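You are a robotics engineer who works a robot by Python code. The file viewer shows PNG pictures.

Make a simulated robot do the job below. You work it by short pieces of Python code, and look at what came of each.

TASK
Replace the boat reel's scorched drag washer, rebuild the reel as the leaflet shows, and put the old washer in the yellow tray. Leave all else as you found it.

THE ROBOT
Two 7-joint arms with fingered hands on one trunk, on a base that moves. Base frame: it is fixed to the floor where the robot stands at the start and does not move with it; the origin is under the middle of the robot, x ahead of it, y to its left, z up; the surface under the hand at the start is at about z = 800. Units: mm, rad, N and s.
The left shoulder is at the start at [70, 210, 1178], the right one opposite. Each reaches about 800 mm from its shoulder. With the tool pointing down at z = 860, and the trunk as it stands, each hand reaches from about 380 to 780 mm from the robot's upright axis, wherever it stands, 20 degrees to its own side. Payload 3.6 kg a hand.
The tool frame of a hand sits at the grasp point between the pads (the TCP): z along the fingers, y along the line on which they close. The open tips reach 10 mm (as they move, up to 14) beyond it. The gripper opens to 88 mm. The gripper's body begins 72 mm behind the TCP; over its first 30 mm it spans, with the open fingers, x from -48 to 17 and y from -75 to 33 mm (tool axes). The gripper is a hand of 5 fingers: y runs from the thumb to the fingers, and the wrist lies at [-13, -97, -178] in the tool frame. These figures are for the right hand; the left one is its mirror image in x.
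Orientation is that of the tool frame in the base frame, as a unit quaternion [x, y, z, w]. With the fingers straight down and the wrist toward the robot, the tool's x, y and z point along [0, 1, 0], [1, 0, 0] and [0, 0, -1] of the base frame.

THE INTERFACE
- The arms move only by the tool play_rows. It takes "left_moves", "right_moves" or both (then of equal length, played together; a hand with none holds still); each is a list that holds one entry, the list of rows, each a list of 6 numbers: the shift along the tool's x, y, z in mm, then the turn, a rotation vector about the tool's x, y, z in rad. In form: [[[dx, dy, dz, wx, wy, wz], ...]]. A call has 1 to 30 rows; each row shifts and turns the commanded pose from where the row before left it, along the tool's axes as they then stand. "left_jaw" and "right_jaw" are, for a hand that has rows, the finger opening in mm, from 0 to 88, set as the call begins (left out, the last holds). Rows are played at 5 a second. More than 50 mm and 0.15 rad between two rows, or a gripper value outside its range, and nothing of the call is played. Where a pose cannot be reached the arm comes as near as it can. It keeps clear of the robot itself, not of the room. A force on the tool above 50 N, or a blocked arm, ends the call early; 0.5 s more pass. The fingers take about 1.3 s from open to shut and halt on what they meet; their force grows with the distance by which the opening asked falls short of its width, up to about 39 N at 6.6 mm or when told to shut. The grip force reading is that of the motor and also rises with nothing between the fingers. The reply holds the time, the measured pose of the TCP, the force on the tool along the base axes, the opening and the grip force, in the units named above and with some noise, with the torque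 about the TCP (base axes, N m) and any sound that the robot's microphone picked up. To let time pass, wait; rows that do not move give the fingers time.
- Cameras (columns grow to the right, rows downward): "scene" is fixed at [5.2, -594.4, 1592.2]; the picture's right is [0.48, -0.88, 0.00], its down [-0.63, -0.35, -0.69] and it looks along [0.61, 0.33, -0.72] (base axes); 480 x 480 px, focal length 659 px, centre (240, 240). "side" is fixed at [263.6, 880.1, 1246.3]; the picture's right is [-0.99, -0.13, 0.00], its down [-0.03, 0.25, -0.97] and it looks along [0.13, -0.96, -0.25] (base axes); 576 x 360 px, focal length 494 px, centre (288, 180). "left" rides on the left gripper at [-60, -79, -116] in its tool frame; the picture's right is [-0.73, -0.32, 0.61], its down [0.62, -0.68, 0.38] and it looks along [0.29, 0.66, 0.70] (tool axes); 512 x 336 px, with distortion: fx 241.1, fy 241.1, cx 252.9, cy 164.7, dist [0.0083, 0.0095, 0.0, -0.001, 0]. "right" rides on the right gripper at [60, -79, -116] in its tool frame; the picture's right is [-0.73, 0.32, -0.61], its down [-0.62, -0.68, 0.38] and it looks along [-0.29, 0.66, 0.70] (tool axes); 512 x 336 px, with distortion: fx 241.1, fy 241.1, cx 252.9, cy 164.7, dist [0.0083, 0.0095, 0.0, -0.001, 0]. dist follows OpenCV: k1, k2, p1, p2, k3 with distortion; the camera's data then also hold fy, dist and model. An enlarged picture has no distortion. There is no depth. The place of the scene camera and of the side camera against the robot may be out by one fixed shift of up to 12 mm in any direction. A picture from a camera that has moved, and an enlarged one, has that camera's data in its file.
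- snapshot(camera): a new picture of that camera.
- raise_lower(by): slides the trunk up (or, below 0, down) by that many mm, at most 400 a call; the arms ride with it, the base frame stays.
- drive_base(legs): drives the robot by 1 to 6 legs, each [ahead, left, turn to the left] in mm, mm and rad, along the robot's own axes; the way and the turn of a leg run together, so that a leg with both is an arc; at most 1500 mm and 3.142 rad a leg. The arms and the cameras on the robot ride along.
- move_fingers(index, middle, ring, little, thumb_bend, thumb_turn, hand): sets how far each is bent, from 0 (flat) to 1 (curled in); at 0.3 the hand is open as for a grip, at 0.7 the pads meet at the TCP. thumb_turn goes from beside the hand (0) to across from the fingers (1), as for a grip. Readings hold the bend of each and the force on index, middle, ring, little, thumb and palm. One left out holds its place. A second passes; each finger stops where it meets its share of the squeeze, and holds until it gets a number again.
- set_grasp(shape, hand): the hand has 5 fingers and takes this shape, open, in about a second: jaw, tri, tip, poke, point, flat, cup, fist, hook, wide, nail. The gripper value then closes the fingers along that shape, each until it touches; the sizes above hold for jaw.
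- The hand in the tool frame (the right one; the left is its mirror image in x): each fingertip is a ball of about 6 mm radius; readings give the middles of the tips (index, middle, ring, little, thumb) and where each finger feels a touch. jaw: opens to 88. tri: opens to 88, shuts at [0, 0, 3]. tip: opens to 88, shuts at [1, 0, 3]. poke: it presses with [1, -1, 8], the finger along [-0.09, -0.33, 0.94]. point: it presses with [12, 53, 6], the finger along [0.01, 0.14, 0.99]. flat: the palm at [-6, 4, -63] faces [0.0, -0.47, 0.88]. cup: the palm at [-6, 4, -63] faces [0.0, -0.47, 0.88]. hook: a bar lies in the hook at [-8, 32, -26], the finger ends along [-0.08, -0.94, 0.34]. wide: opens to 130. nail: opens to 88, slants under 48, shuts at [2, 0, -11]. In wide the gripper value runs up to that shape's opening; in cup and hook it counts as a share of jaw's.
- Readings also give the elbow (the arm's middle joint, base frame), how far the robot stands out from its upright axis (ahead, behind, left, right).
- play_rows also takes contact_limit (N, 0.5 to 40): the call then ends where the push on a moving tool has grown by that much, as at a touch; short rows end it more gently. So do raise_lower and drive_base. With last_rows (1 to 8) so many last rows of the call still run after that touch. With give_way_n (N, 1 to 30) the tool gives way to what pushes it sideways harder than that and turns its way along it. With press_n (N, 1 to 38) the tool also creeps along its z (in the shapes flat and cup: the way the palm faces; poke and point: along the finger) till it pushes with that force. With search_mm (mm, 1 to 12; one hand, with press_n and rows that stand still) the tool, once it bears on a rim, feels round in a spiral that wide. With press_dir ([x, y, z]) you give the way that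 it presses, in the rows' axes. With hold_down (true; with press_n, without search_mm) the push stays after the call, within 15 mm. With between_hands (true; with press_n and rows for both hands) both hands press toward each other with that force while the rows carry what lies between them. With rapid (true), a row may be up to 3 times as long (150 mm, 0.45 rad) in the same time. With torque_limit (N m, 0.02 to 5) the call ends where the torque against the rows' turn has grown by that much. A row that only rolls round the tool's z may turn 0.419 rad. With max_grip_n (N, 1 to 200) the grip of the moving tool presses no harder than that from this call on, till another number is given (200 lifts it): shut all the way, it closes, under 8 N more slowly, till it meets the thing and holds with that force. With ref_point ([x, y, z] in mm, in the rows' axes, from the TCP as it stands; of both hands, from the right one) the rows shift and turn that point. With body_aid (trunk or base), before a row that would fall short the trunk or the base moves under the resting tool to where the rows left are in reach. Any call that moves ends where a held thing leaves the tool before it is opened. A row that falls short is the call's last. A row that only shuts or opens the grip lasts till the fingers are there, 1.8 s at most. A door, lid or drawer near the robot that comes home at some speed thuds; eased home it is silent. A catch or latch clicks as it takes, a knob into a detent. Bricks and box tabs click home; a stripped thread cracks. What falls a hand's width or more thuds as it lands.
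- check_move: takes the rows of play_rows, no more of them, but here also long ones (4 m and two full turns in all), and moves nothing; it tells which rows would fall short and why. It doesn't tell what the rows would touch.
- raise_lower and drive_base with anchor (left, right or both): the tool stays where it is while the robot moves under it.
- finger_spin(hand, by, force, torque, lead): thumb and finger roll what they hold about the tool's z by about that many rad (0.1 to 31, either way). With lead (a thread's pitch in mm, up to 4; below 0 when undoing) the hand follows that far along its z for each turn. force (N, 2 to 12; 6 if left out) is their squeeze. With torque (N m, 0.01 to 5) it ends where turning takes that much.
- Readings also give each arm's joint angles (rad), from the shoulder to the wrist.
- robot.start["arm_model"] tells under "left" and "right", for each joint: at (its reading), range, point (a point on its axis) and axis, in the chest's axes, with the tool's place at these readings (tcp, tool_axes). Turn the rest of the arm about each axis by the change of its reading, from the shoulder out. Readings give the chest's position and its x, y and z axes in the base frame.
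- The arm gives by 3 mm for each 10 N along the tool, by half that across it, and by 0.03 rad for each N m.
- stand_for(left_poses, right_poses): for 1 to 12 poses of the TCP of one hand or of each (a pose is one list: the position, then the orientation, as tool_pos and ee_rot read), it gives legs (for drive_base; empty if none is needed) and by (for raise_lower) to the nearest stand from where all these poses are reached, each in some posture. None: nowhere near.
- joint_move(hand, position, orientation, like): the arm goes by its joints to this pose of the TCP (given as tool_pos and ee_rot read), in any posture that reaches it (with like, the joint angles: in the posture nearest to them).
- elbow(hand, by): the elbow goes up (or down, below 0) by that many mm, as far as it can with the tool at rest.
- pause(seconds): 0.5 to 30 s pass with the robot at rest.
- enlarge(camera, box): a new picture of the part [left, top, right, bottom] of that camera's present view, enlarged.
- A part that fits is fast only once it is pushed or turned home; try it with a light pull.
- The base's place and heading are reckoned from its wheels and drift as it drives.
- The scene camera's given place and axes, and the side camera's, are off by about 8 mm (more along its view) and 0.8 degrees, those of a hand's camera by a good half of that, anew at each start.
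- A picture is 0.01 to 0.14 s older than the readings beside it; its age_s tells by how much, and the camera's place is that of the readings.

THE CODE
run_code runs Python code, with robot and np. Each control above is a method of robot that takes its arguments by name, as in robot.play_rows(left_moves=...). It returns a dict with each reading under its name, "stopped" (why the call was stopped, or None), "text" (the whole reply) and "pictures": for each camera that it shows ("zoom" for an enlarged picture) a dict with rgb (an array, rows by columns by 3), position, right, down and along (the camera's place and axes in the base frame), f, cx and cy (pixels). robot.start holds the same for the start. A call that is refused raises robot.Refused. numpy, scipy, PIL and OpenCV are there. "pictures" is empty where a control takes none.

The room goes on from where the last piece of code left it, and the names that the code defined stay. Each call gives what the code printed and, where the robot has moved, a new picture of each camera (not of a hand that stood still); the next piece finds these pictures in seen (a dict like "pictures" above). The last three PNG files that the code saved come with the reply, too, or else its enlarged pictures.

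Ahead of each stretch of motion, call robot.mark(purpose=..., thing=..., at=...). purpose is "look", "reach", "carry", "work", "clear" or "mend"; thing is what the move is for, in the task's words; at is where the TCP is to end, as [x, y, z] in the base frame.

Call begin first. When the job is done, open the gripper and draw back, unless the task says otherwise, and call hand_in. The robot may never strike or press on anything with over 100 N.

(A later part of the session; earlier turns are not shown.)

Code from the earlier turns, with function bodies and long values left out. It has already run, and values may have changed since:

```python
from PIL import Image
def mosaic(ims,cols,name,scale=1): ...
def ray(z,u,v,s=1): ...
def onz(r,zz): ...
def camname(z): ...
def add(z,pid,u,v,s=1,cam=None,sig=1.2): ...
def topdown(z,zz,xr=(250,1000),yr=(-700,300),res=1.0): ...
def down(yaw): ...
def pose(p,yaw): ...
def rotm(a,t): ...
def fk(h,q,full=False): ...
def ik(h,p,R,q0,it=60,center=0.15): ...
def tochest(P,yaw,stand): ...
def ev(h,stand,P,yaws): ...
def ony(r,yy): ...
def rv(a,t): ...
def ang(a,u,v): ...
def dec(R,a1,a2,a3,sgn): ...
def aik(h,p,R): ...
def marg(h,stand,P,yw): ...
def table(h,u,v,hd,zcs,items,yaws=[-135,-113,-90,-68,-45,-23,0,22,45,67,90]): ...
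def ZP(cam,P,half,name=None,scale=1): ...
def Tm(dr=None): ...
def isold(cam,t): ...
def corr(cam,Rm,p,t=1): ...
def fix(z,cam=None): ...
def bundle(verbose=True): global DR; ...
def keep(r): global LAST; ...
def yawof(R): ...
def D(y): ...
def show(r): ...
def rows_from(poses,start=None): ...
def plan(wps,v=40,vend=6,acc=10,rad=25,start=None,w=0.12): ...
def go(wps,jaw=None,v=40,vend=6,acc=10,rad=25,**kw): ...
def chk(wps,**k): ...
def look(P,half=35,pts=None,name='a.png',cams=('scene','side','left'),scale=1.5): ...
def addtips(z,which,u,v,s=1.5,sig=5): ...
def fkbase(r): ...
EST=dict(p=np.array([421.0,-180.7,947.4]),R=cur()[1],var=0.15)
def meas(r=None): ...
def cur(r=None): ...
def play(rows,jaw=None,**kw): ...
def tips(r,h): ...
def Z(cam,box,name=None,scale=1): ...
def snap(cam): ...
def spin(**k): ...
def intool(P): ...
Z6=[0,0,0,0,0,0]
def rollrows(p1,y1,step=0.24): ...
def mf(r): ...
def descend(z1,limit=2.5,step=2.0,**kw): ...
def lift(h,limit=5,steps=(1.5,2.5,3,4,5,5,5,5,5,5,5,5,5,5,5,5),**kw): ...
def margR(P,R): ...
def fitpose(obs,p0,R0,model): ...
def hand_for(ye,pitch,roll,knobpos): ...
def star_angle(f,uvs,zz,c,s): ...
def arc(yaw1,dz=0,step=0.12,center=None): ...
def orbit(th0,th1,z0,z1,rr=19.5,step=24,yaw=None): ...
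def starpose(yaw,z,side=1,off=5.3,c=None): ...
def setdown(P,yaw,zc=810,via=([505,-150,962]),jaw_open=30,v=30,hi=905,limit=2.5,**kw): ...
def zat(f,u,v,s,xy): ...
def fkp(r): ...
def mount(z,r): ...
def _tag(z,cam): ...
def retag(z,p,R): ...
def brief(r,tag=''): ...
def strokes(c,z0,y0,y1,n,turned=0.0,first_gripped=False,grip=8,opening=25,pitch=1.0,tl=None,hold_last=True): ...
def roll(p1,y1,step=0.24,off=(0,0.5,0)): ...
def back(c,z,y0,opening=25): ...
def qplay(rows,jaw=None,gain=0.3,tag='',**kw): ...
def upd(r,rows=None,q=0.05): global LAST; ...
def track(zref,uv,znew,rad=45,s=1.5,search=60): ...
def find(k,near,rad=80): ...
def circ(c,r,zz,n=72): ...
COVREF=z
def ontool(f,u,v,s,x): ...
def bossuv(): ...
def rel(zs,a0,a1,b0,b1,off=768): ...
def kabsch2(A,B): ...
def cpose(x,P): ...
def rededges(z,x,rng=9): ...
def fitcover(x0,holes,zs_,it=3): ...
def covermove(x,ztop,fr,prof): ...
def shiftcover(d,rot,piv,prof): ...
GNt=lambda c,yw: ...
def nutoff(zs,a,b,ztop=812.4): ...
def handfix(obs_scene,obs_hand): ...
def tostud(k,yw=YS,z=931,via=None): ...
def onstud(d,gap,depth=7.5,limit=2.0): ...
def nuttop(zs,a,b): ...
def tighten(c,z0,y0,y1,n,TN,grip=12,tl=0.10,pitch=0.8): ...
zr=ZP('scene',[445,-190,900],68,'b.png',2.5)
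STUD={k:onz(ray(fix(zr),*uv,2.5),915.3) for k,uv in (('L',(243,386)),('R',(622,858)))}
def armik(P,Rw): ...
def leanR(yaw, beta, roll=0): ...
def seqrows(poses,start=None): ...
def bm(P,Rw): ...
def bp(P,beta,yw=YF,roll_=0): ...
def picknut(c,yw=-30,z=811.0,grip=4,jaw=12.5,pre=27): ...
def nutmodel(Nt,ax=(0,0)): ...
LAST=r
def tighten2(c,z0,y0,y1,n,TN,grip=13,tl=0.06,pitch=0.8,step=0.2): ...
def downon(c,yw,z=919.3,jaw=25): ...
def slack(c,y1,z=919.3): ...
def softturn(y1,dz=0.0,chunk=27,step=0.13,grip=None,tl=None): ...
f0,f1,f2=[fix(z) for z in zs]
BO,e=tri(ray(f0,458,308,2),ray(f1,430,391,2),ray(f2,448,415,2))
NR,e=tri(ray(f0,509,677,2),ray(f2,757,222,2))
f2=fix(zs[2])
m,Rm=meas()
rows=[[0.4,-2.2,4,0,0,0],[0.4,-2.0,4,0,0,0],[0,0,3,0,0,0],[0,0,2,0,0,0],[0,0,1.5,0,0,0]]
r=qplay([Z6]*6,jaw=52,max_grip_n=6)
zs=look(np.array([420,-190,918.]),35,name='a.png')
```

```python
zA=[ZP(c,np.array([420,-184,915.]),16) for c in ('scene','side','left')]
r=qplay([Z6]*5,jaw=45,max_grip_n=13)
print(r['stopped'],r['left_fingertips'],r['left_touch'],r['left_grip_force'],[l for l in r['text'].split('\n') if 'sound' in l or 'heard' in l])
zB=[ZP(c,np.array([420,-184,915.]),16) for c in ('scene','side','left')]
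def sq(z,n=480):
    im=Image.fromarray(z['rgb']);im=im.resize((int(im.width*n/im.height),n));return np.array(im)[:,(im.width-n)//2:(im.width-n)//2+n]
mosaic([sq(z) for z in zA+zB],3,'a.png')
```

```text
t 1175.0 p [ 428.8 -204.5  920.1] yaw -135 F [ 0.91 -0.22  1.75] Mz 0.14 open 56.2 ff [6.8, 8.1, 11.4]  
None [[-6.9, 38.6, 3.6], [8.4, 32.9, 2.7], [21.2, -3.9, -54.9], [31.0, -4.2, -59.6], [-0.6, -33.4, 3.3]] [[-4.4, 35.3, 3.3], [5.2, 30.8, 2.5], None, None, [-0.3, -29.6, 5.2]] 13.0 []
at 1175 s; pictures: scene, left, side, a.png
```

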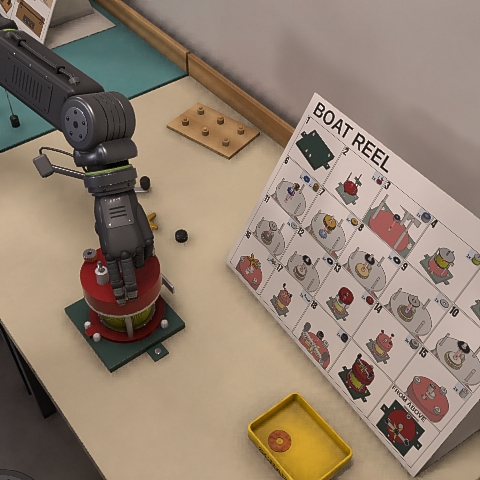

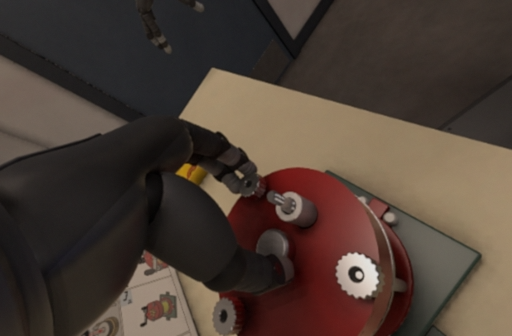

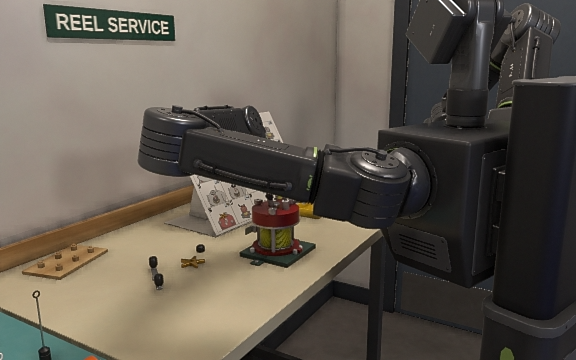

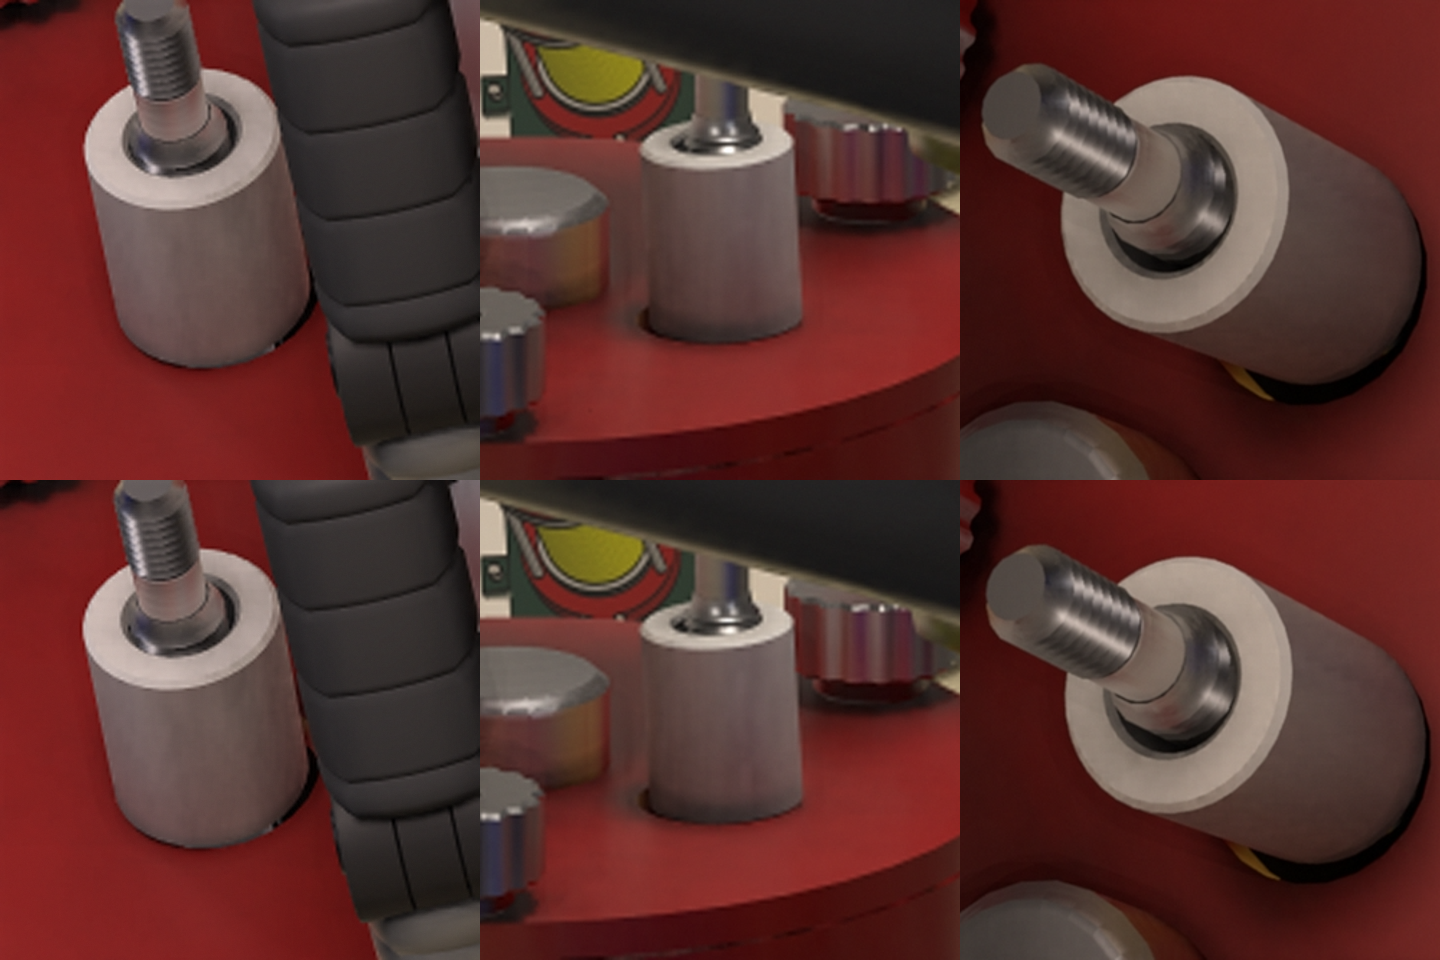

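```python
import cv2
from scipy.optimize import least_squares
from scipy.ndimage import map_coordinates,gaussian_filter
def topview(f,c,zz,half,res=0.1):
    """orthographic re-projection of picture f onto plane z=zz (x right, y up)"""
    n=int(2*half/res);xs=c[0]+(np.arange(n)-n/2+.5)*res;ys=c[1]-(np.arange(n)-n/2+.5)*res
    X,Y=np.meshgrid(xs,ys);P=np.stack([X,Y,np.full_like(X,zz)],-1)-np.array(f['position'])
    d=P@f['along'];U=P@f['right']/d*f['f']+f['cx'];V=P@f['down']/d*f['f']+f['cy']
    return cv2.remap(f['rgb'],(U-.5).astype(np.float32),(V-.5).astype(np.float32),cv2.INTER_CUBIC)
def ring(im,c,half,c2,r,res=0.1,col=(0,255,0)):
    a=np.linspace(0,2*np.pi,48,endpoint=False)
    for t in a:
        x=(c2[0]+r*np.cos(t)-c[0]+half)/res;y=(c[1]-(c2[1]+r*np.sin(t))+half)/res
        cv2.circle(im,(int(x),int(y)),1,col,-1)
    return im
pF=onz(ray(f0,864,75,2),919.5);pL=onz(ray(f0,34,134,2),919.5);pR=onz(ray(f0,509,677,2),919.5);pB=onz(ray(f0,458,308,2),918.3)
print(pF,pL,pR,pB)
def circum(a,b,c):
    A=2*np.array([b[:2]-a[:2],c[:2]-a[:2]]);bb=np.array([b[:2]@b[:2]-a[:2]@a[:2],c[:2]@c[:2]-a[:2]@a[:2]]);x=np.linalg.solve(A,bb);return x,np.linalg.norm(x-a[:2])
print(circum(pF,pL,pR))
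qF=onz(ray(f2_:=fix(zs[2]),0,0),919.5)
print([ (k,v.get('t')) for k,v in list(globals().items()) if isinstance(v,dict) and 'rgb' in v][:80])
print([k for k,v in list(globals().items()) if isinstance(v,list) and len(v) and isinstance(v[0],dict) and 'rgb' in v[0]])
print(STUD)
```

```text
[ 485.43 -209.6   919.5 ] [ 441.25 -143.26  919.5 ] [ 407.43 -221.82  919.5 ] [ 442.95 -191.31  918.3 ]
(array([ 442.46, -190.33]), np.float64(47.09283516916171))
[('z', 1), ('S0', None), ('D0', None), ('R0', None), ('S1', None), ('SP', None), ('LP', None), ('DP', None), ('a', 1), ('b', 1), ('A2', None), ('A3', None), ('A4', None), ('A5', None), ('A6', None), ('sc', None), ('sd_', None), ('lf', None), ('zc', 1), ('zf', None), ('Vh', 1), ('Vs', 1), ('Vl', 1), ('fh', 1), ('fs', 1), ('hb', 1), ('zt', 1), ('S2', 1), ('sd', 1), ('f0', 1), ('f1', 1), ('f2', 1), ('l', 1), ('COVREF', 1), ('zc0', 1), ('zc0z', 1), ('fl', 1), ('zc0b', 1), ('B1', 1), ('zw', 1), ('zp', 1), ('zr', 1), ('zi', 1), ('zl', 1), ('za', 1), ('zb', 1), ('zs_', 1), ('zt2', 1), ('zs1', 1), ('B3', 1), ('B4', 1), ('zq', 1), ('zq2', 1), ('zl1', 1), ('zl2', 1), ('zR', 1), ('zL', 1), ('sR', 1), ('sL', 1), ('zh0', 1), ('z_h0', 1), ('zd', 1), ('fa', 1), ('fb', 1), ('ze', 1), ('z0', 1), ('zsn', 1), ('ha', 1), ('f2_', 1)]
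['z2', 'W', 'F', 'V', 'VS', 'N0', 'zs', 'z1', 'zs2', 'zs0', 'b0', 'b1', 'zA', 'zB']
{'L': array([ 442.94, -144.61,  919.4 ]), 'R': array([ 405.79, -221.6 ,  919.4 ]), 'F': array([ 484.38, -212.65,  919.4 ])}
at 1175 s; pictures: none, as the robot has not moved
```

```python
names=['S0','S1','SP','LP','A2','A3','A4','A5','A6','sc','lf','zc','zf','Vh','Vs','Vl','fh','fs','hb','zt','S2','sd','l','COVREF','zc0','zc0z','fl','zc0b','B1','zw','zp','zr','zi','zl','za','zb','zs_','zt2','zs1','B3','B4','zq','zq2','zl1','zl2','zR','zL','sR','sL','zh0','z_h0','zd','fa','fb','ze','z0','zsn','ha']
ims=[]
for k in names:
    im=np.array(Image.fromarray(globals()[k]['rgb']).resize((200,160)));cv2.putText(im,k,(3,16),0,0.6,(255,255,0),2);ims.append(im)
for k in ['z2','W','F','V','VS','N0','z1','zs0']:
    for i,z in enumerate(globals()[k][:3]):
        im=np.array(Image.fromarray(z['rgb']).resize((200,160)));cv2.putText(im,k+str([i]),(3,16),0,0.6,(255,255,0),2);ims.append(im)
mosaic(ims,9,'a.png')
```

```text
at 1175 s; pictures: a.png
```

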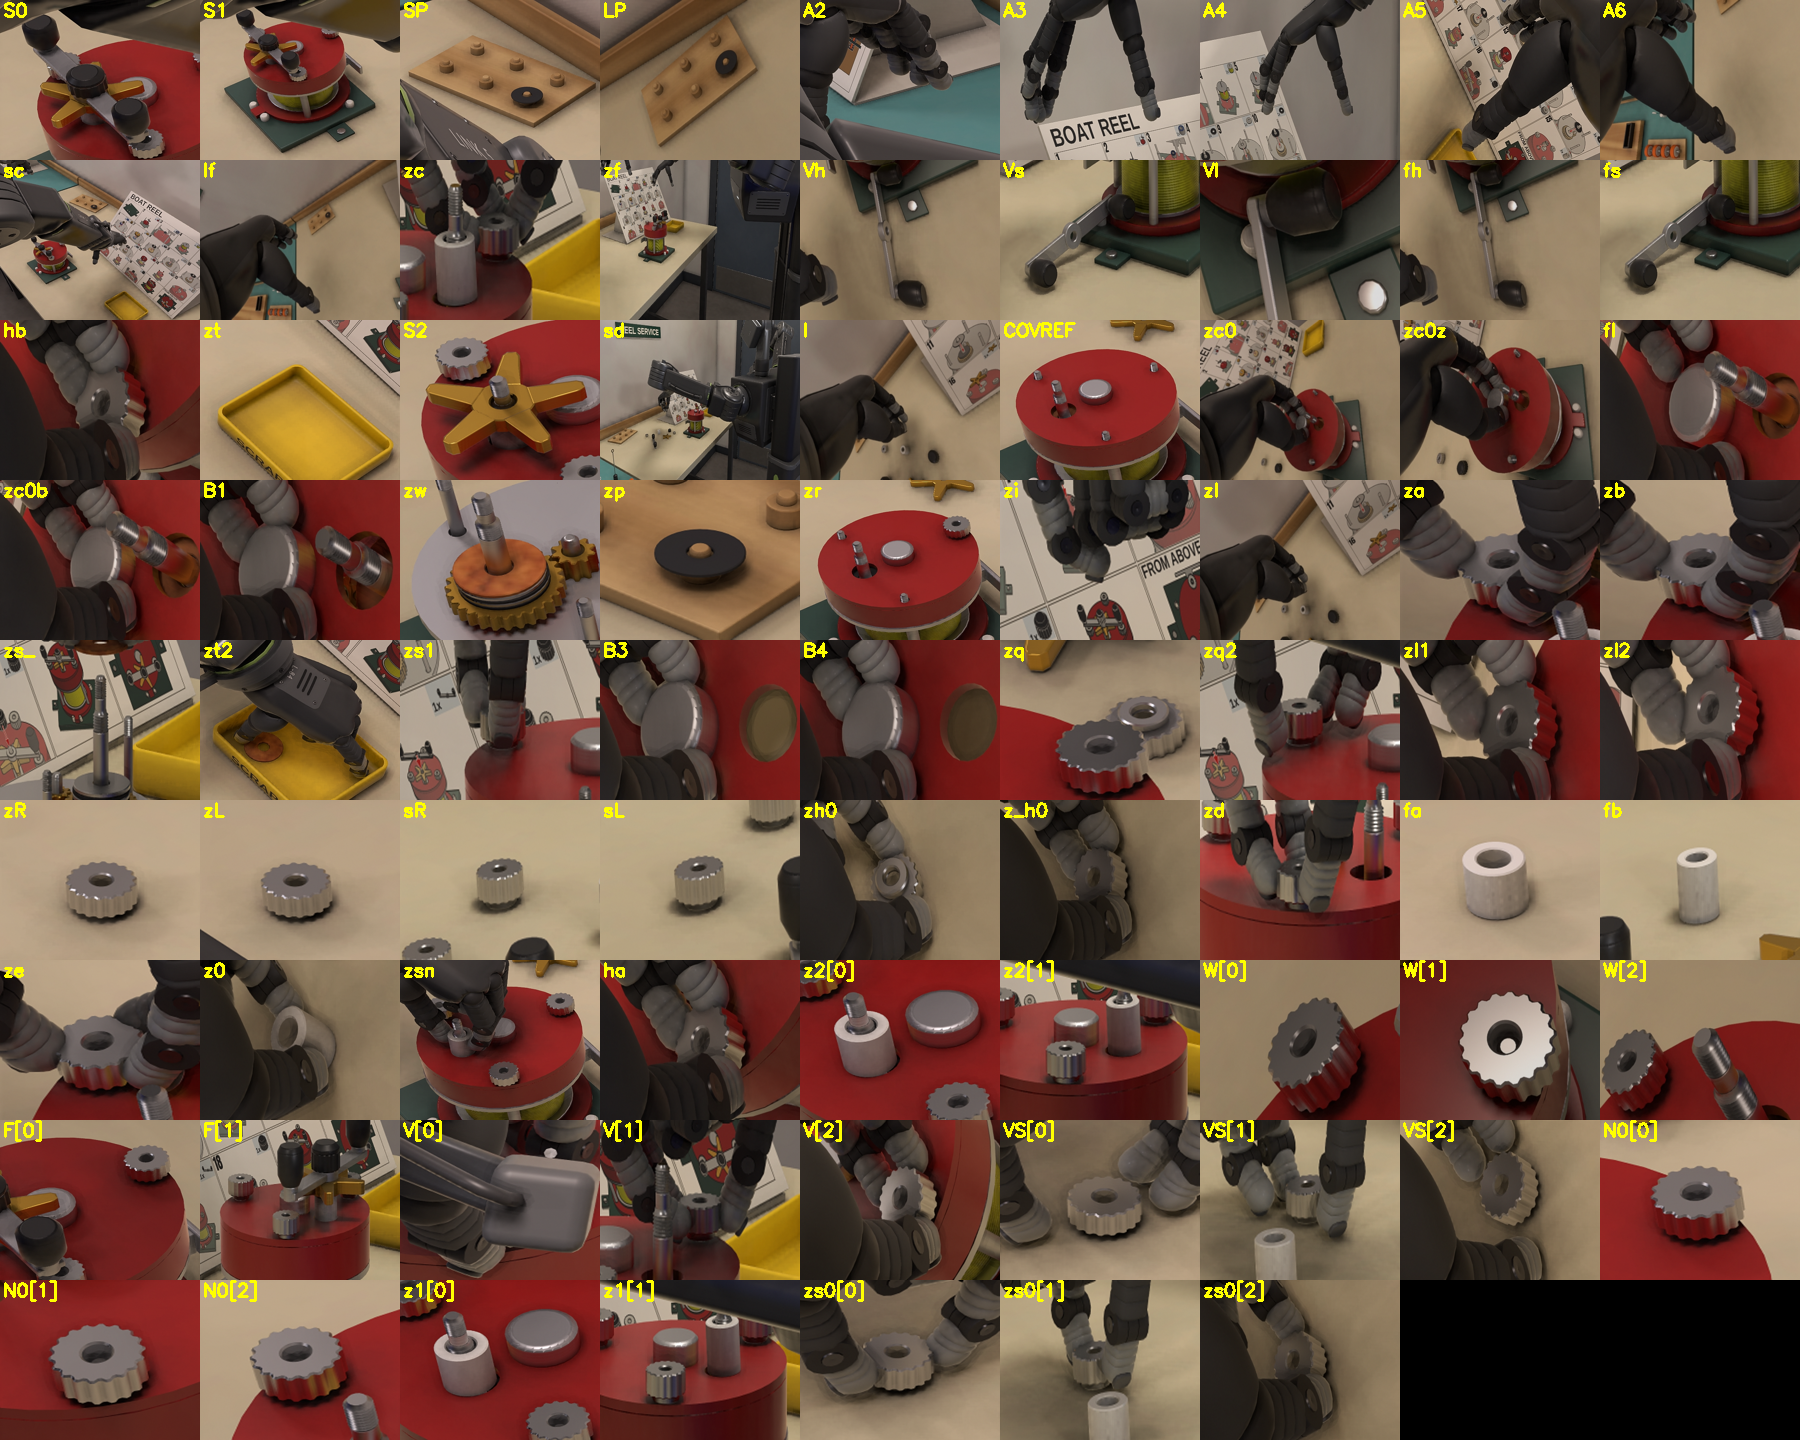

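```python
ims=[]
for f in (COVREF,zr):
    f=fix(f);im=topview(f,(442.5,-190.5),907.6,60,0.13);ims.append(im)
mosaic(ims,2,'a.png')
mosaic([np.array(Image.fromarray(f['rgb']).resize((960,960),Image.LANCZOS)) for f in (COVREF,zr)],2,'b.png')
```

```text
at 1175 s; pictures: a.png, b.png
```

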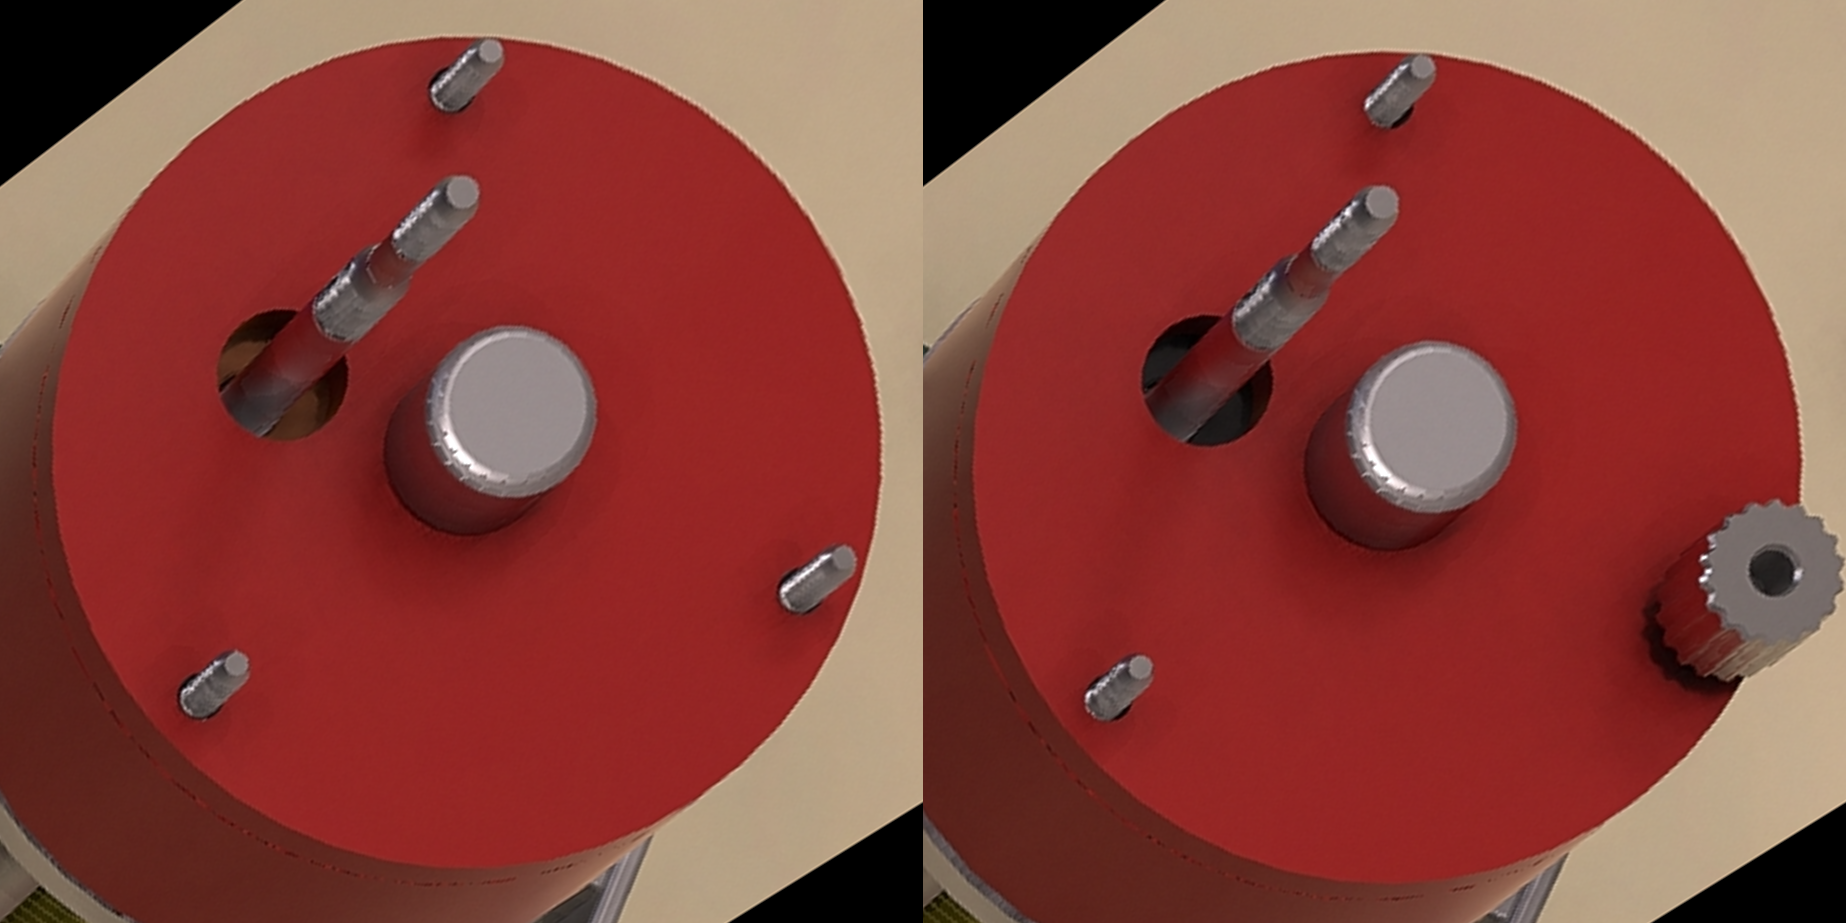

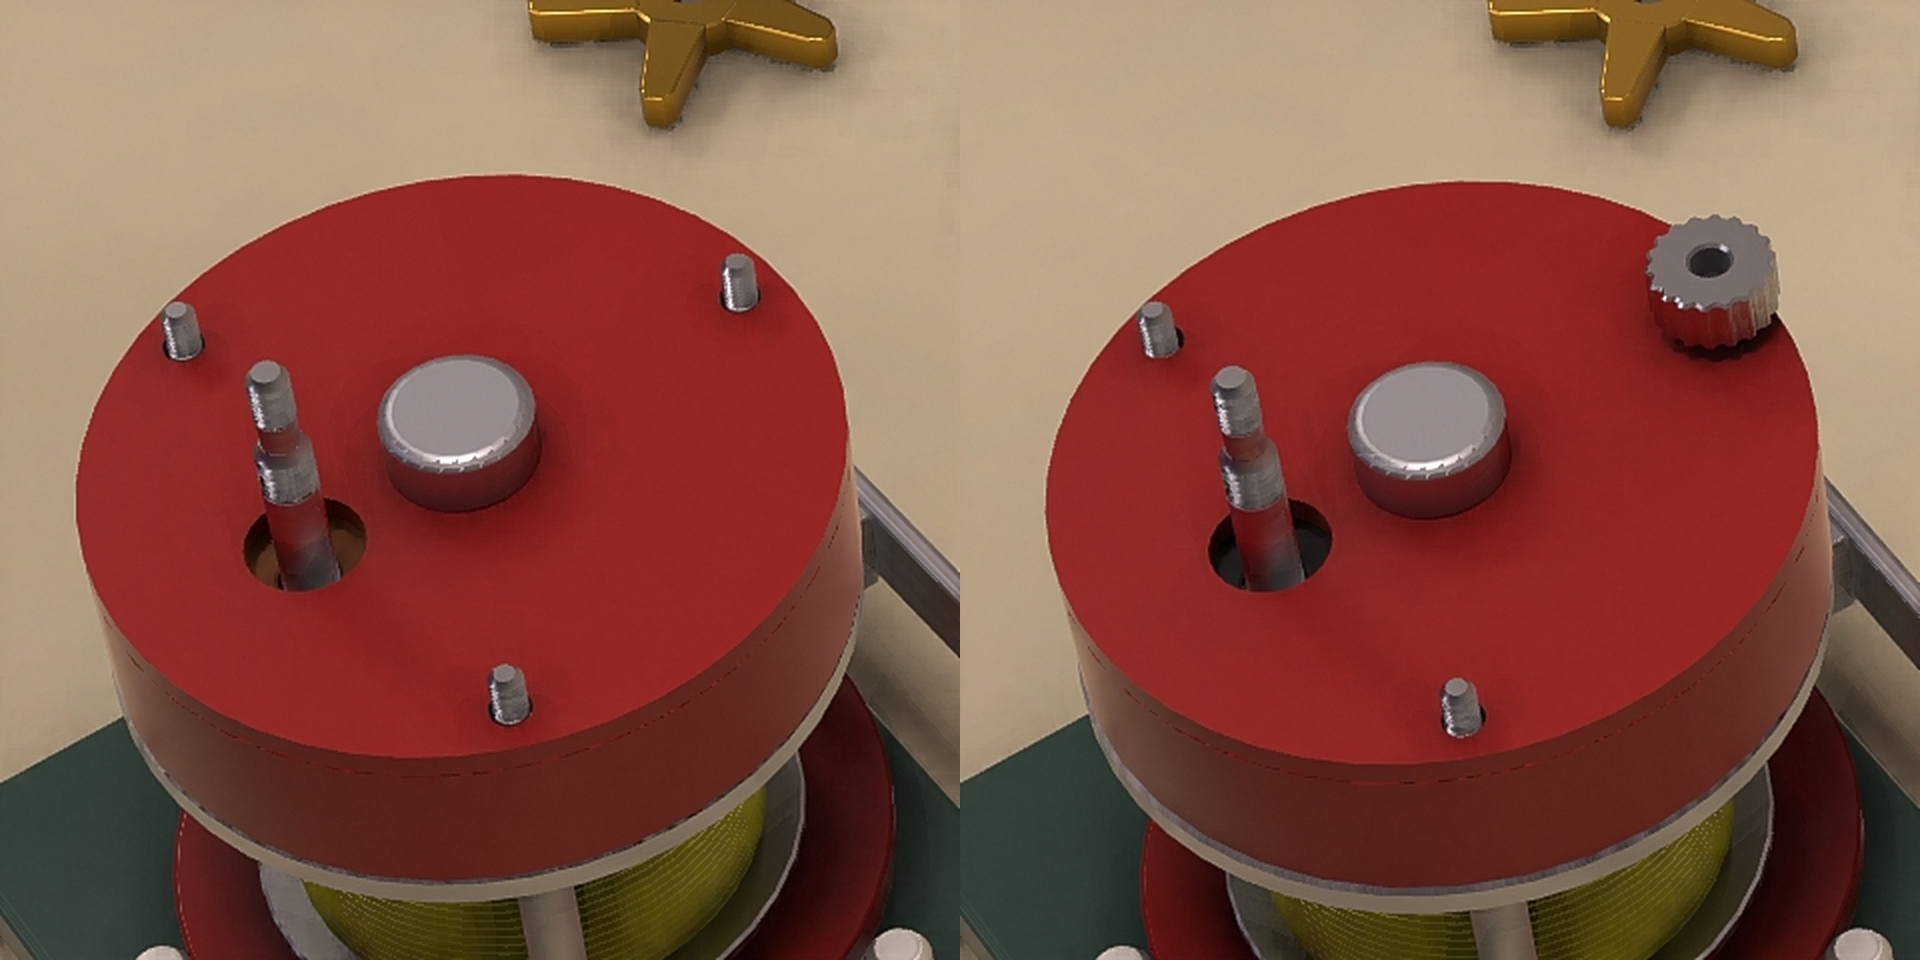

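```python
YP=-143
SHn=np.array([418.4,-180.6,0]);Rp=D(YP)
def tcp_for(T,P,R): return np.array(P,float)-R.apply(T)
P1=tcp_for([0,41-12-4.5,0],[SHn[0],SHn[1],925],Rp);print(P1)
p,R=cur()
robot.mark(purpose='mend',thing='spacer sleeve',at=[float(x) for x in P1])
r=qplay([Z6]*3,jaw=71,max_grip_n=12)
p,R=cur()
wps=[(p+[0,0,16],R),(np.r_[P1[:2],936],Rp),(P1,Rp)]
chk(wps,v=20,rad=8)
r=go(wps,v=20,rad=8,vend=4,contact_limit=3)
print(r['left_fingertips'])
zs=look(np.array([416,-183,918.]),35,name='a.png')
```

```text
[ 437.97 -165.86  925.  ]
 t 1176.8 p [ 427.7 -204.7  919.9] yaw -135 F [ 0.34 -0.15  0.77] Mz -0.01 open 72.5 ff [0.0, 0.0, 0.0]  
5 every row is in reach
left fingertips at the last pose, as now bent (base frame): [[401.0, -185.0, 921.0], [409.0, -197.0, 922.0], [455.0, -179.0, 972.0], [462.0, -185.0, 978.0], [473.0, -140.0, 921.0]]
t 1179.7 stop: None | p [ 438.6 -165.3  926. ] yaw -143.0 tilt [-0.2  -0.15] F [0.4, 0.0, 0.6] M [0.04, -0.01, 0.01] open 72.1 grip 0.1 ff [0.0, 0.0, 0.0, 0.0, 0.0, 0.0]
   tips [[-7.5, 40.9, 3.7], [8.4, 41.2, 2.1], [20.8, -5.5, -47.6], [29.7, -7.2, -51.8], [-0.3, -42.9, 3.4]] q [1.869, 0.918, -1.765, 1.95, 2.225, -1.079, -0.85] chest z 1050.4
   * left joints allow a turn about the tool's z of: [0.873, -3.491]
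   est [ 438.15 -165.69  925.29]
[[-7.5, 40.9, 3.7], [8.4, 41.2, 2.1], [20.8, -5.5, -47.6], [29.7, -7.2, -51.8], [-0.3, -42.9, 3.4]]
at 1180 s; pictures: scene, left, side, a.png
```

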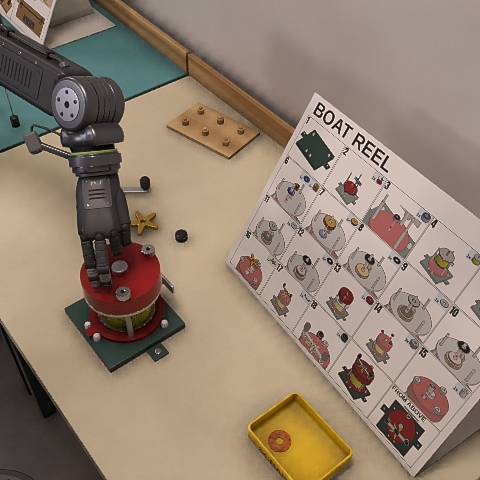

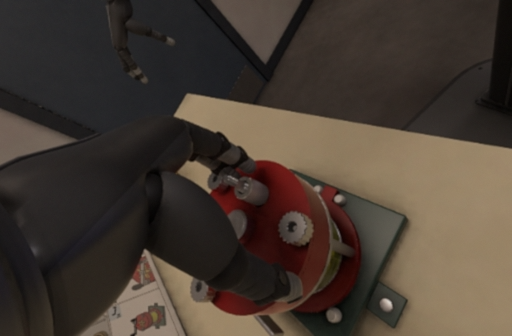

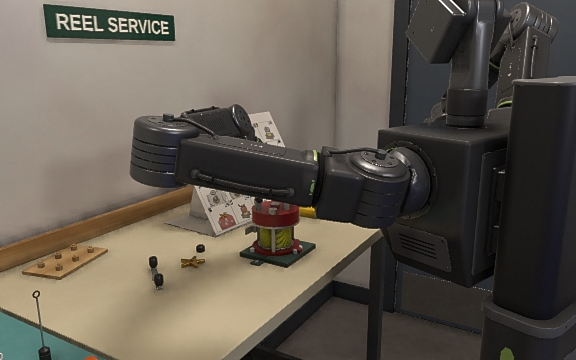

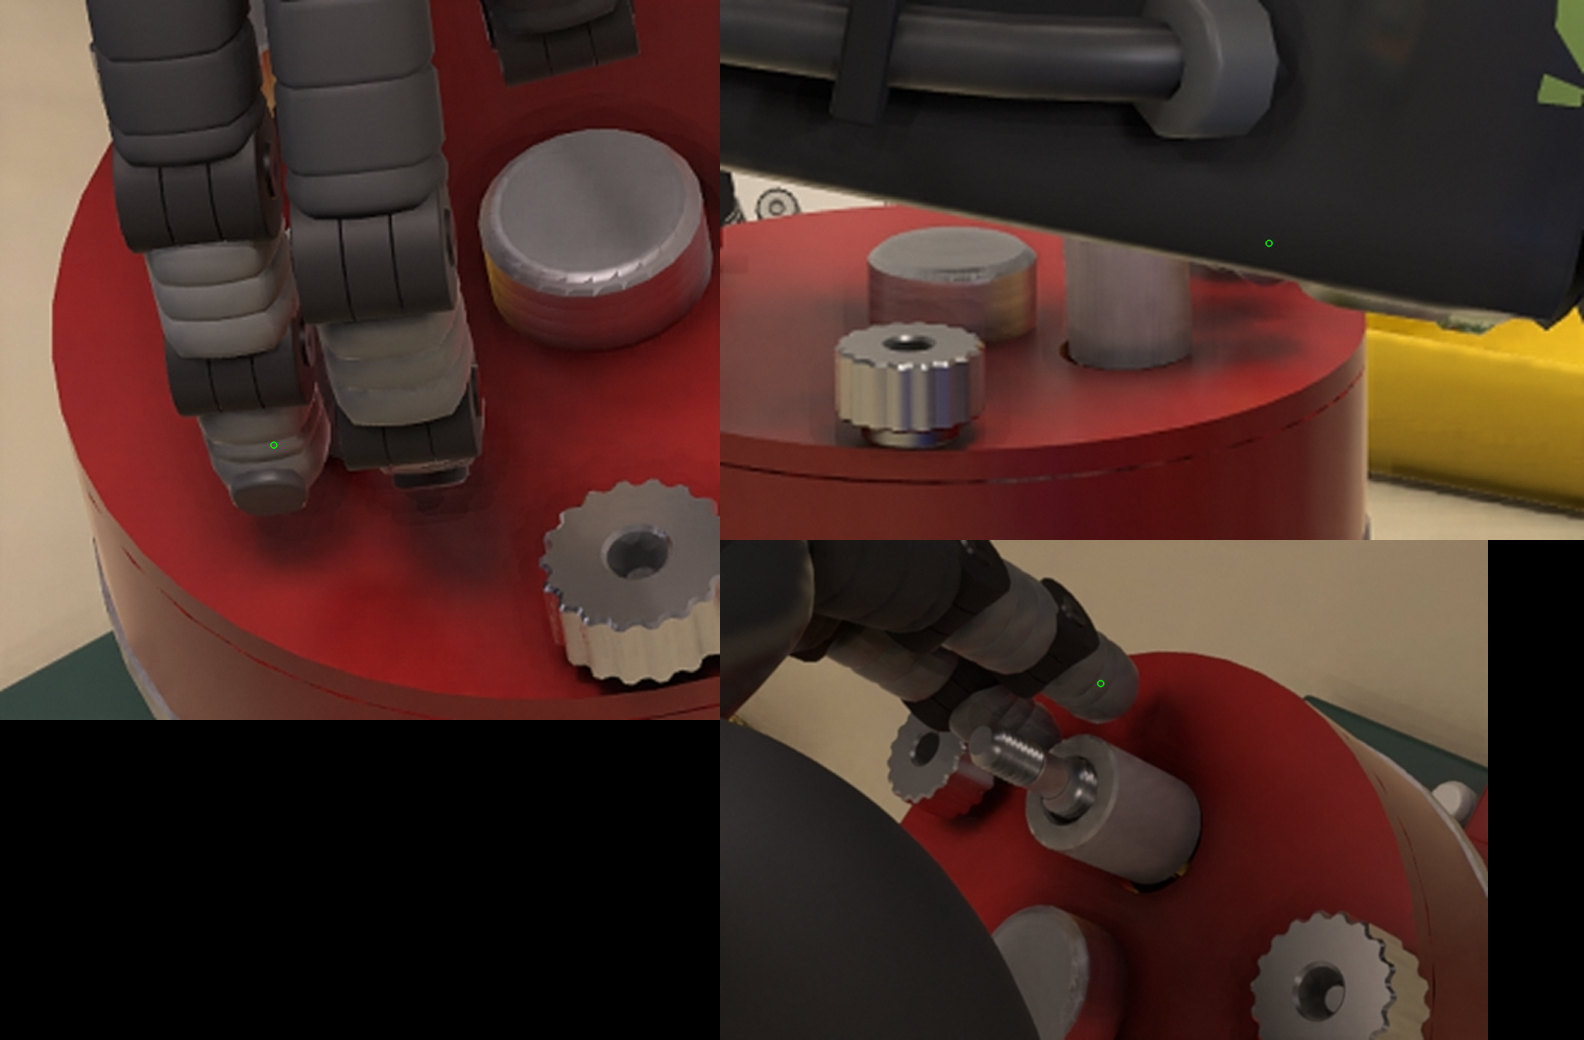

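```python
f2=fix(zs[2]);m,Rm=meas()
for nm,uv,zz in (('shaft',(985-720,744-540),944.4),('sleeve',(1068-720,793-540),927.2)):
    P=onz(ray(f2,*uv,1.5),zz);T=Rm.inv().apply(P-m);print(nm,P,T)
dx=float(np.clip(T[0]-0.4,-2,2));print(dx)
robot.mark(purpose='work',thing='spacer sleeve',at=[float(x) for x in EST['p']+Rp.apply([0,-6,4])])
rows=[[dx/2,-0.8,2,0,0,0],[dx/2,-0.8,1.5,0,0,0]]+[[0,-0.8,0,0,0,0]]*6
r=qplay(rows,contact_limit=1.5)
print(r['stopped'],r['left_touch'])
zs=look(np.array([416,-183,918.]),25,name='a.png')
```

```text
shaft [ 419.15 -179.92  944.4 ] [ -0.04  24.41 -18.29]
sleeve [ 419.6  -180.85  927.2 ] [ 0.98 24.54 -1.09]
0.5766098657723527
 t 1181.7 p [ 443.5 -162.   920.5] yaw -143 F [-0.6 -0.2  0. ] Mz 0.0 open 72.1 ff [0.1, 0.0, 0.1]  
Traceback (most recent call last):
  File "code276", line 8, in <module>
    print(r['stopped'],r['left_touch'])
                       ~^^^^^^^^^^^^^^
KeyError: 'left_touch'
at 1182 s; pictures: scene, left, side
```

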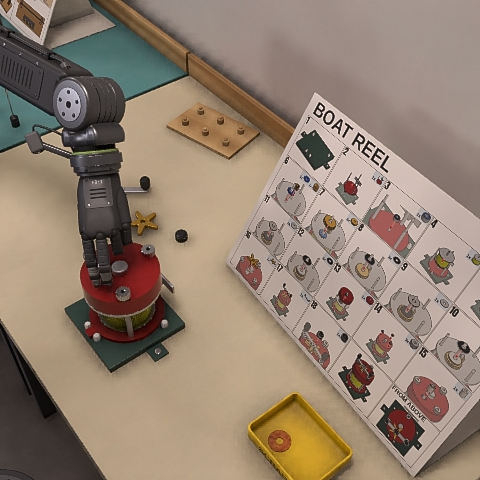

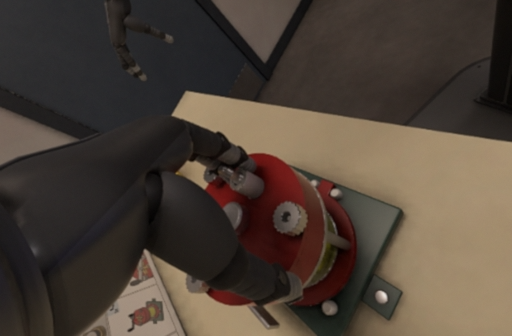

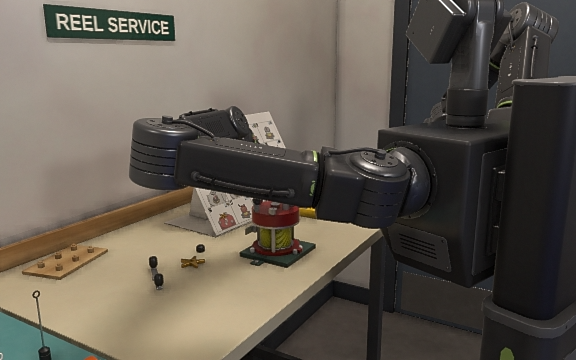

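```python
print(LAST['left_fingertips'],LAST['left_finger forces'],LAST['stopped'])
zs=look(np.array([416,-183,918.]),22,name='a.png')
```

```text
[[-7.5, 40.9, 3.7], [8.4, 41.2, 2.1], [20.8, -5.5, -47.6], [29.7, -7.2, -51.8], [-0.3, -42.9, 3.4]] [0.1, 0.0, 0.0, 0.0, 0.1, 0.0] None
at 1182 s; pictures: a.png
```

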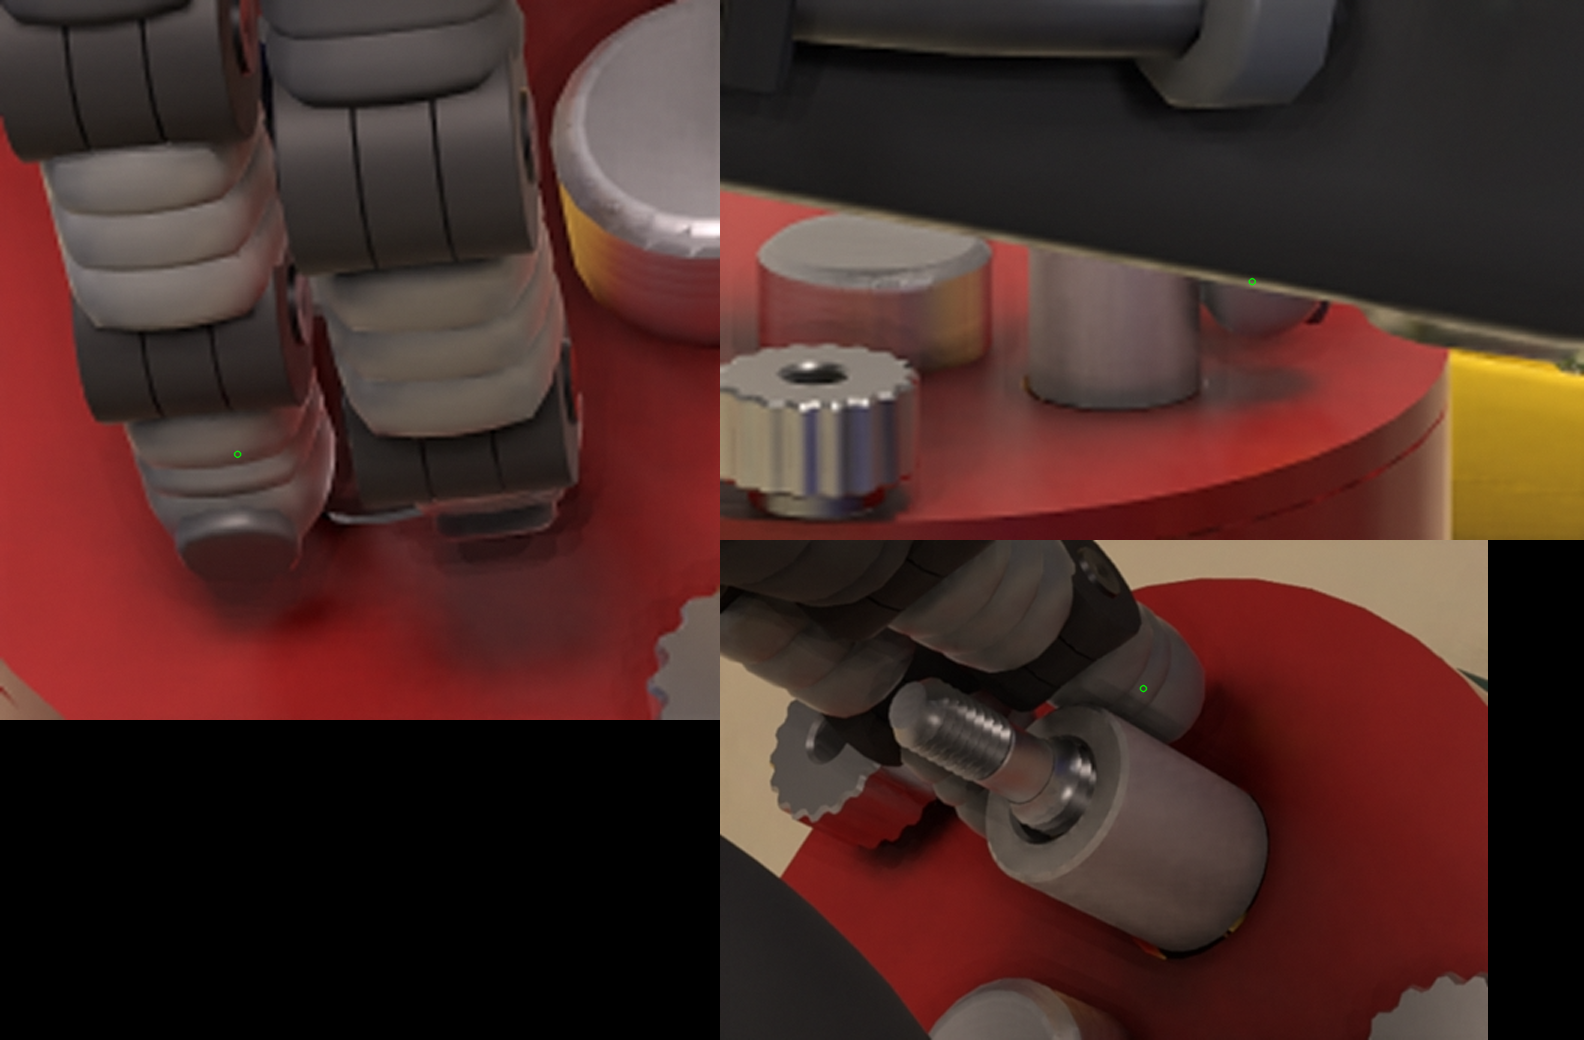

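```python
r=qplay([[0,-0.6,0,0,0,0],[0,-0.6,0.3,0,0,0],[0,-0.3,0.6,0,0,0],[0,0,0.6,0,0,0],Z6,Z6],contact_limit=2.5)
print(r['stopped'],r.get('left_touch'),r['left_finger forces'],mf(r),[l for l in r['text'].split('\n') if 'sound' in l or 'hear' in l])
zs=look(np.array([416,-183,918.]),22,name='a.png')
```

```text
t 1183.5 p [ 443.  -161.6  920.2] yaw -143 F [-0.15 -0.54  0.04] Mz 0.01 open 72.0 ff [0.1, 0.5, 0.1]  
None [None, [4.5, 37.1, 2.9], None, None, None] [0.1, 0.5, 0.0, 0.0, 0.1, 0.0] [-0.15 -0.54  0.04] []
at 1184 s; pictures: scene, side, a.png
```

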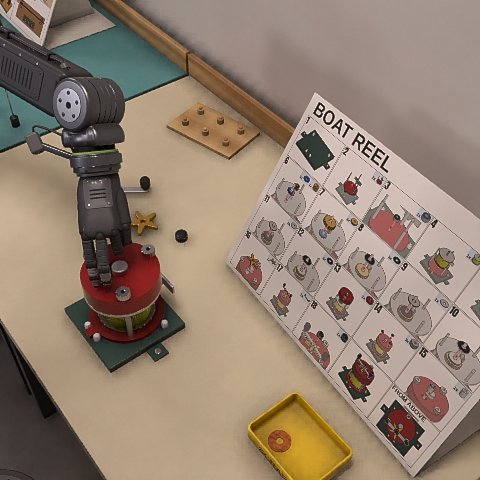

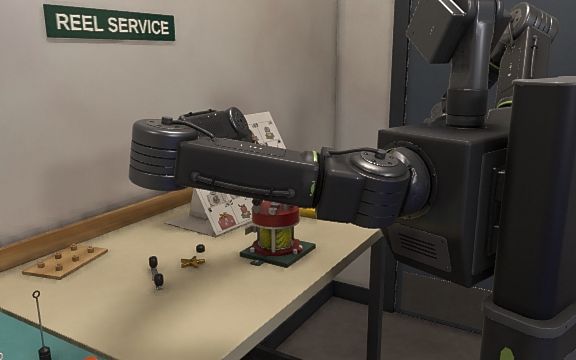

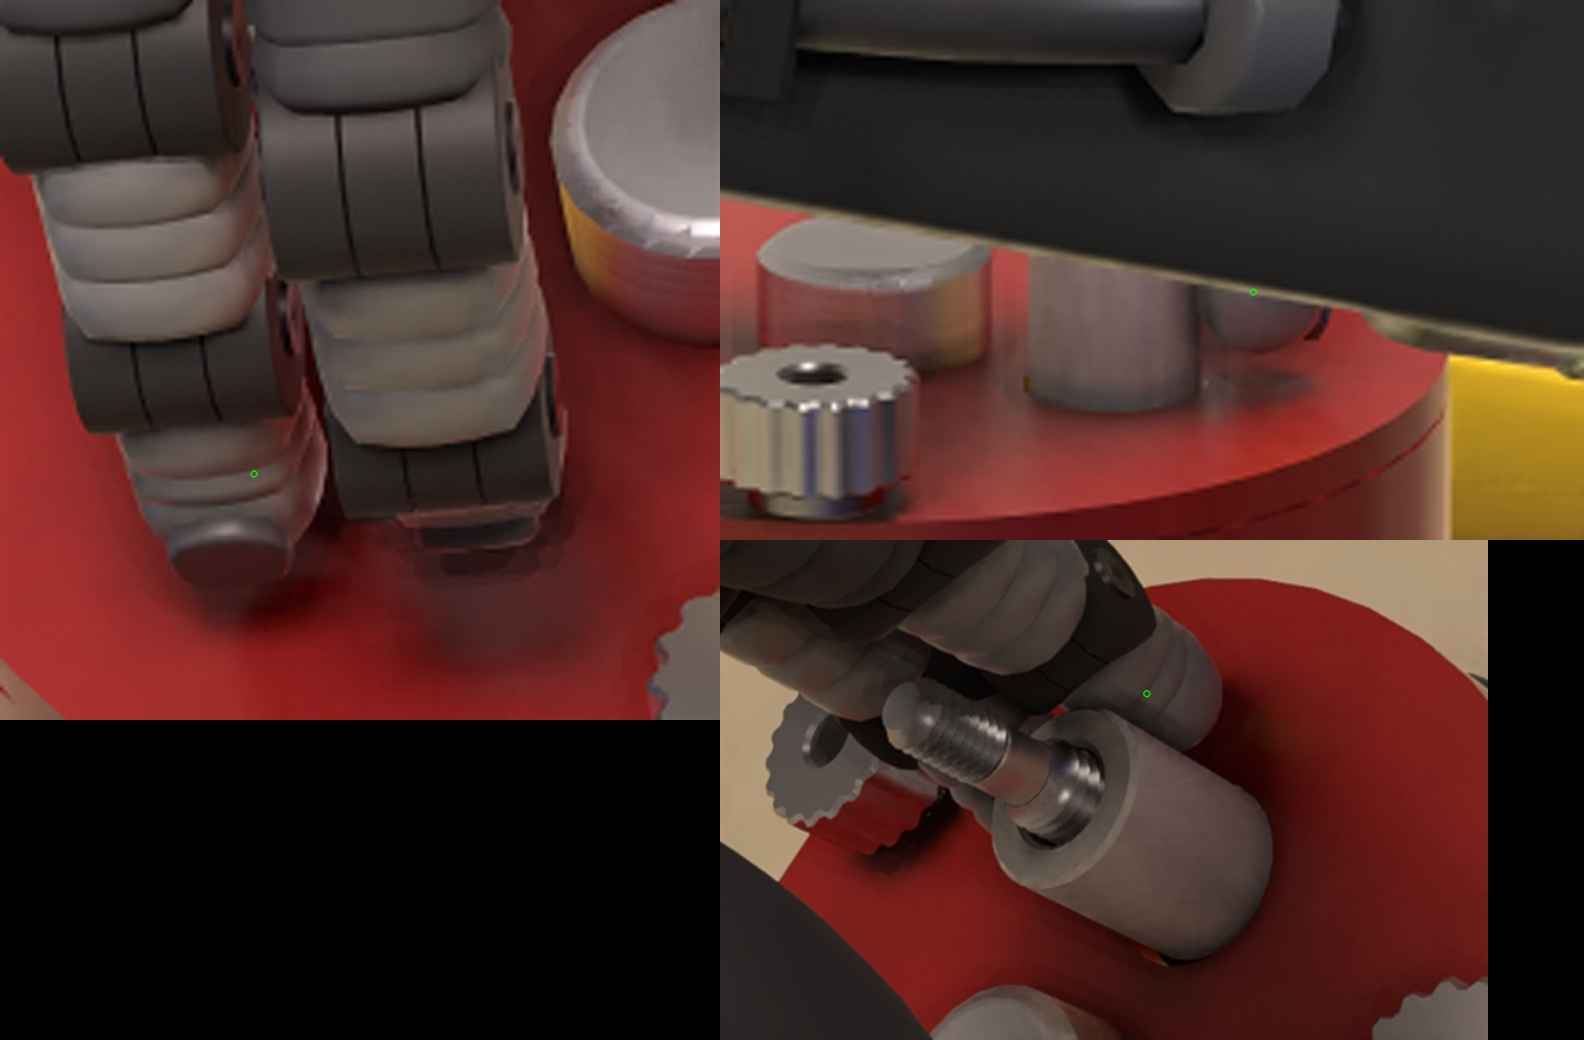

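```python
robot.mark(purpose='clear',thing='spacer sleeve',at=[float(x) for x in EST['p']+Rp.apply([0,5,-2])])
r=qplay([[0,0,0.9,0,0,0],Z6,[0,1.5,0,0,0,0],[0,2,-0.5,0,0,0],[0,2,-2,0,0,0]],contact_limit=4)
print(r['stopped'],r.get('left_touch'),r['left_finger forces'],mf(r),[l for l in r['text'].split('\n') if 'sound' in l or 'hear' in l])
zs=look(np.array([416,-183,918.]),25,name='a.png')
```

```text
t 1185.0 p [ 439.6 -164.5  920.9] yaw -143 F [ 0.5  0.2 -1.5] Mz -0.02 open 71.6 ff [0.0, 0.0, 0.0]  
None None [0.0, 0.0, 0.1, 0.0, 0.0, 0.0] [ 0.5  0.2 -1.5] []
at 1185 s; pictures: scene, left, side, a.png
```

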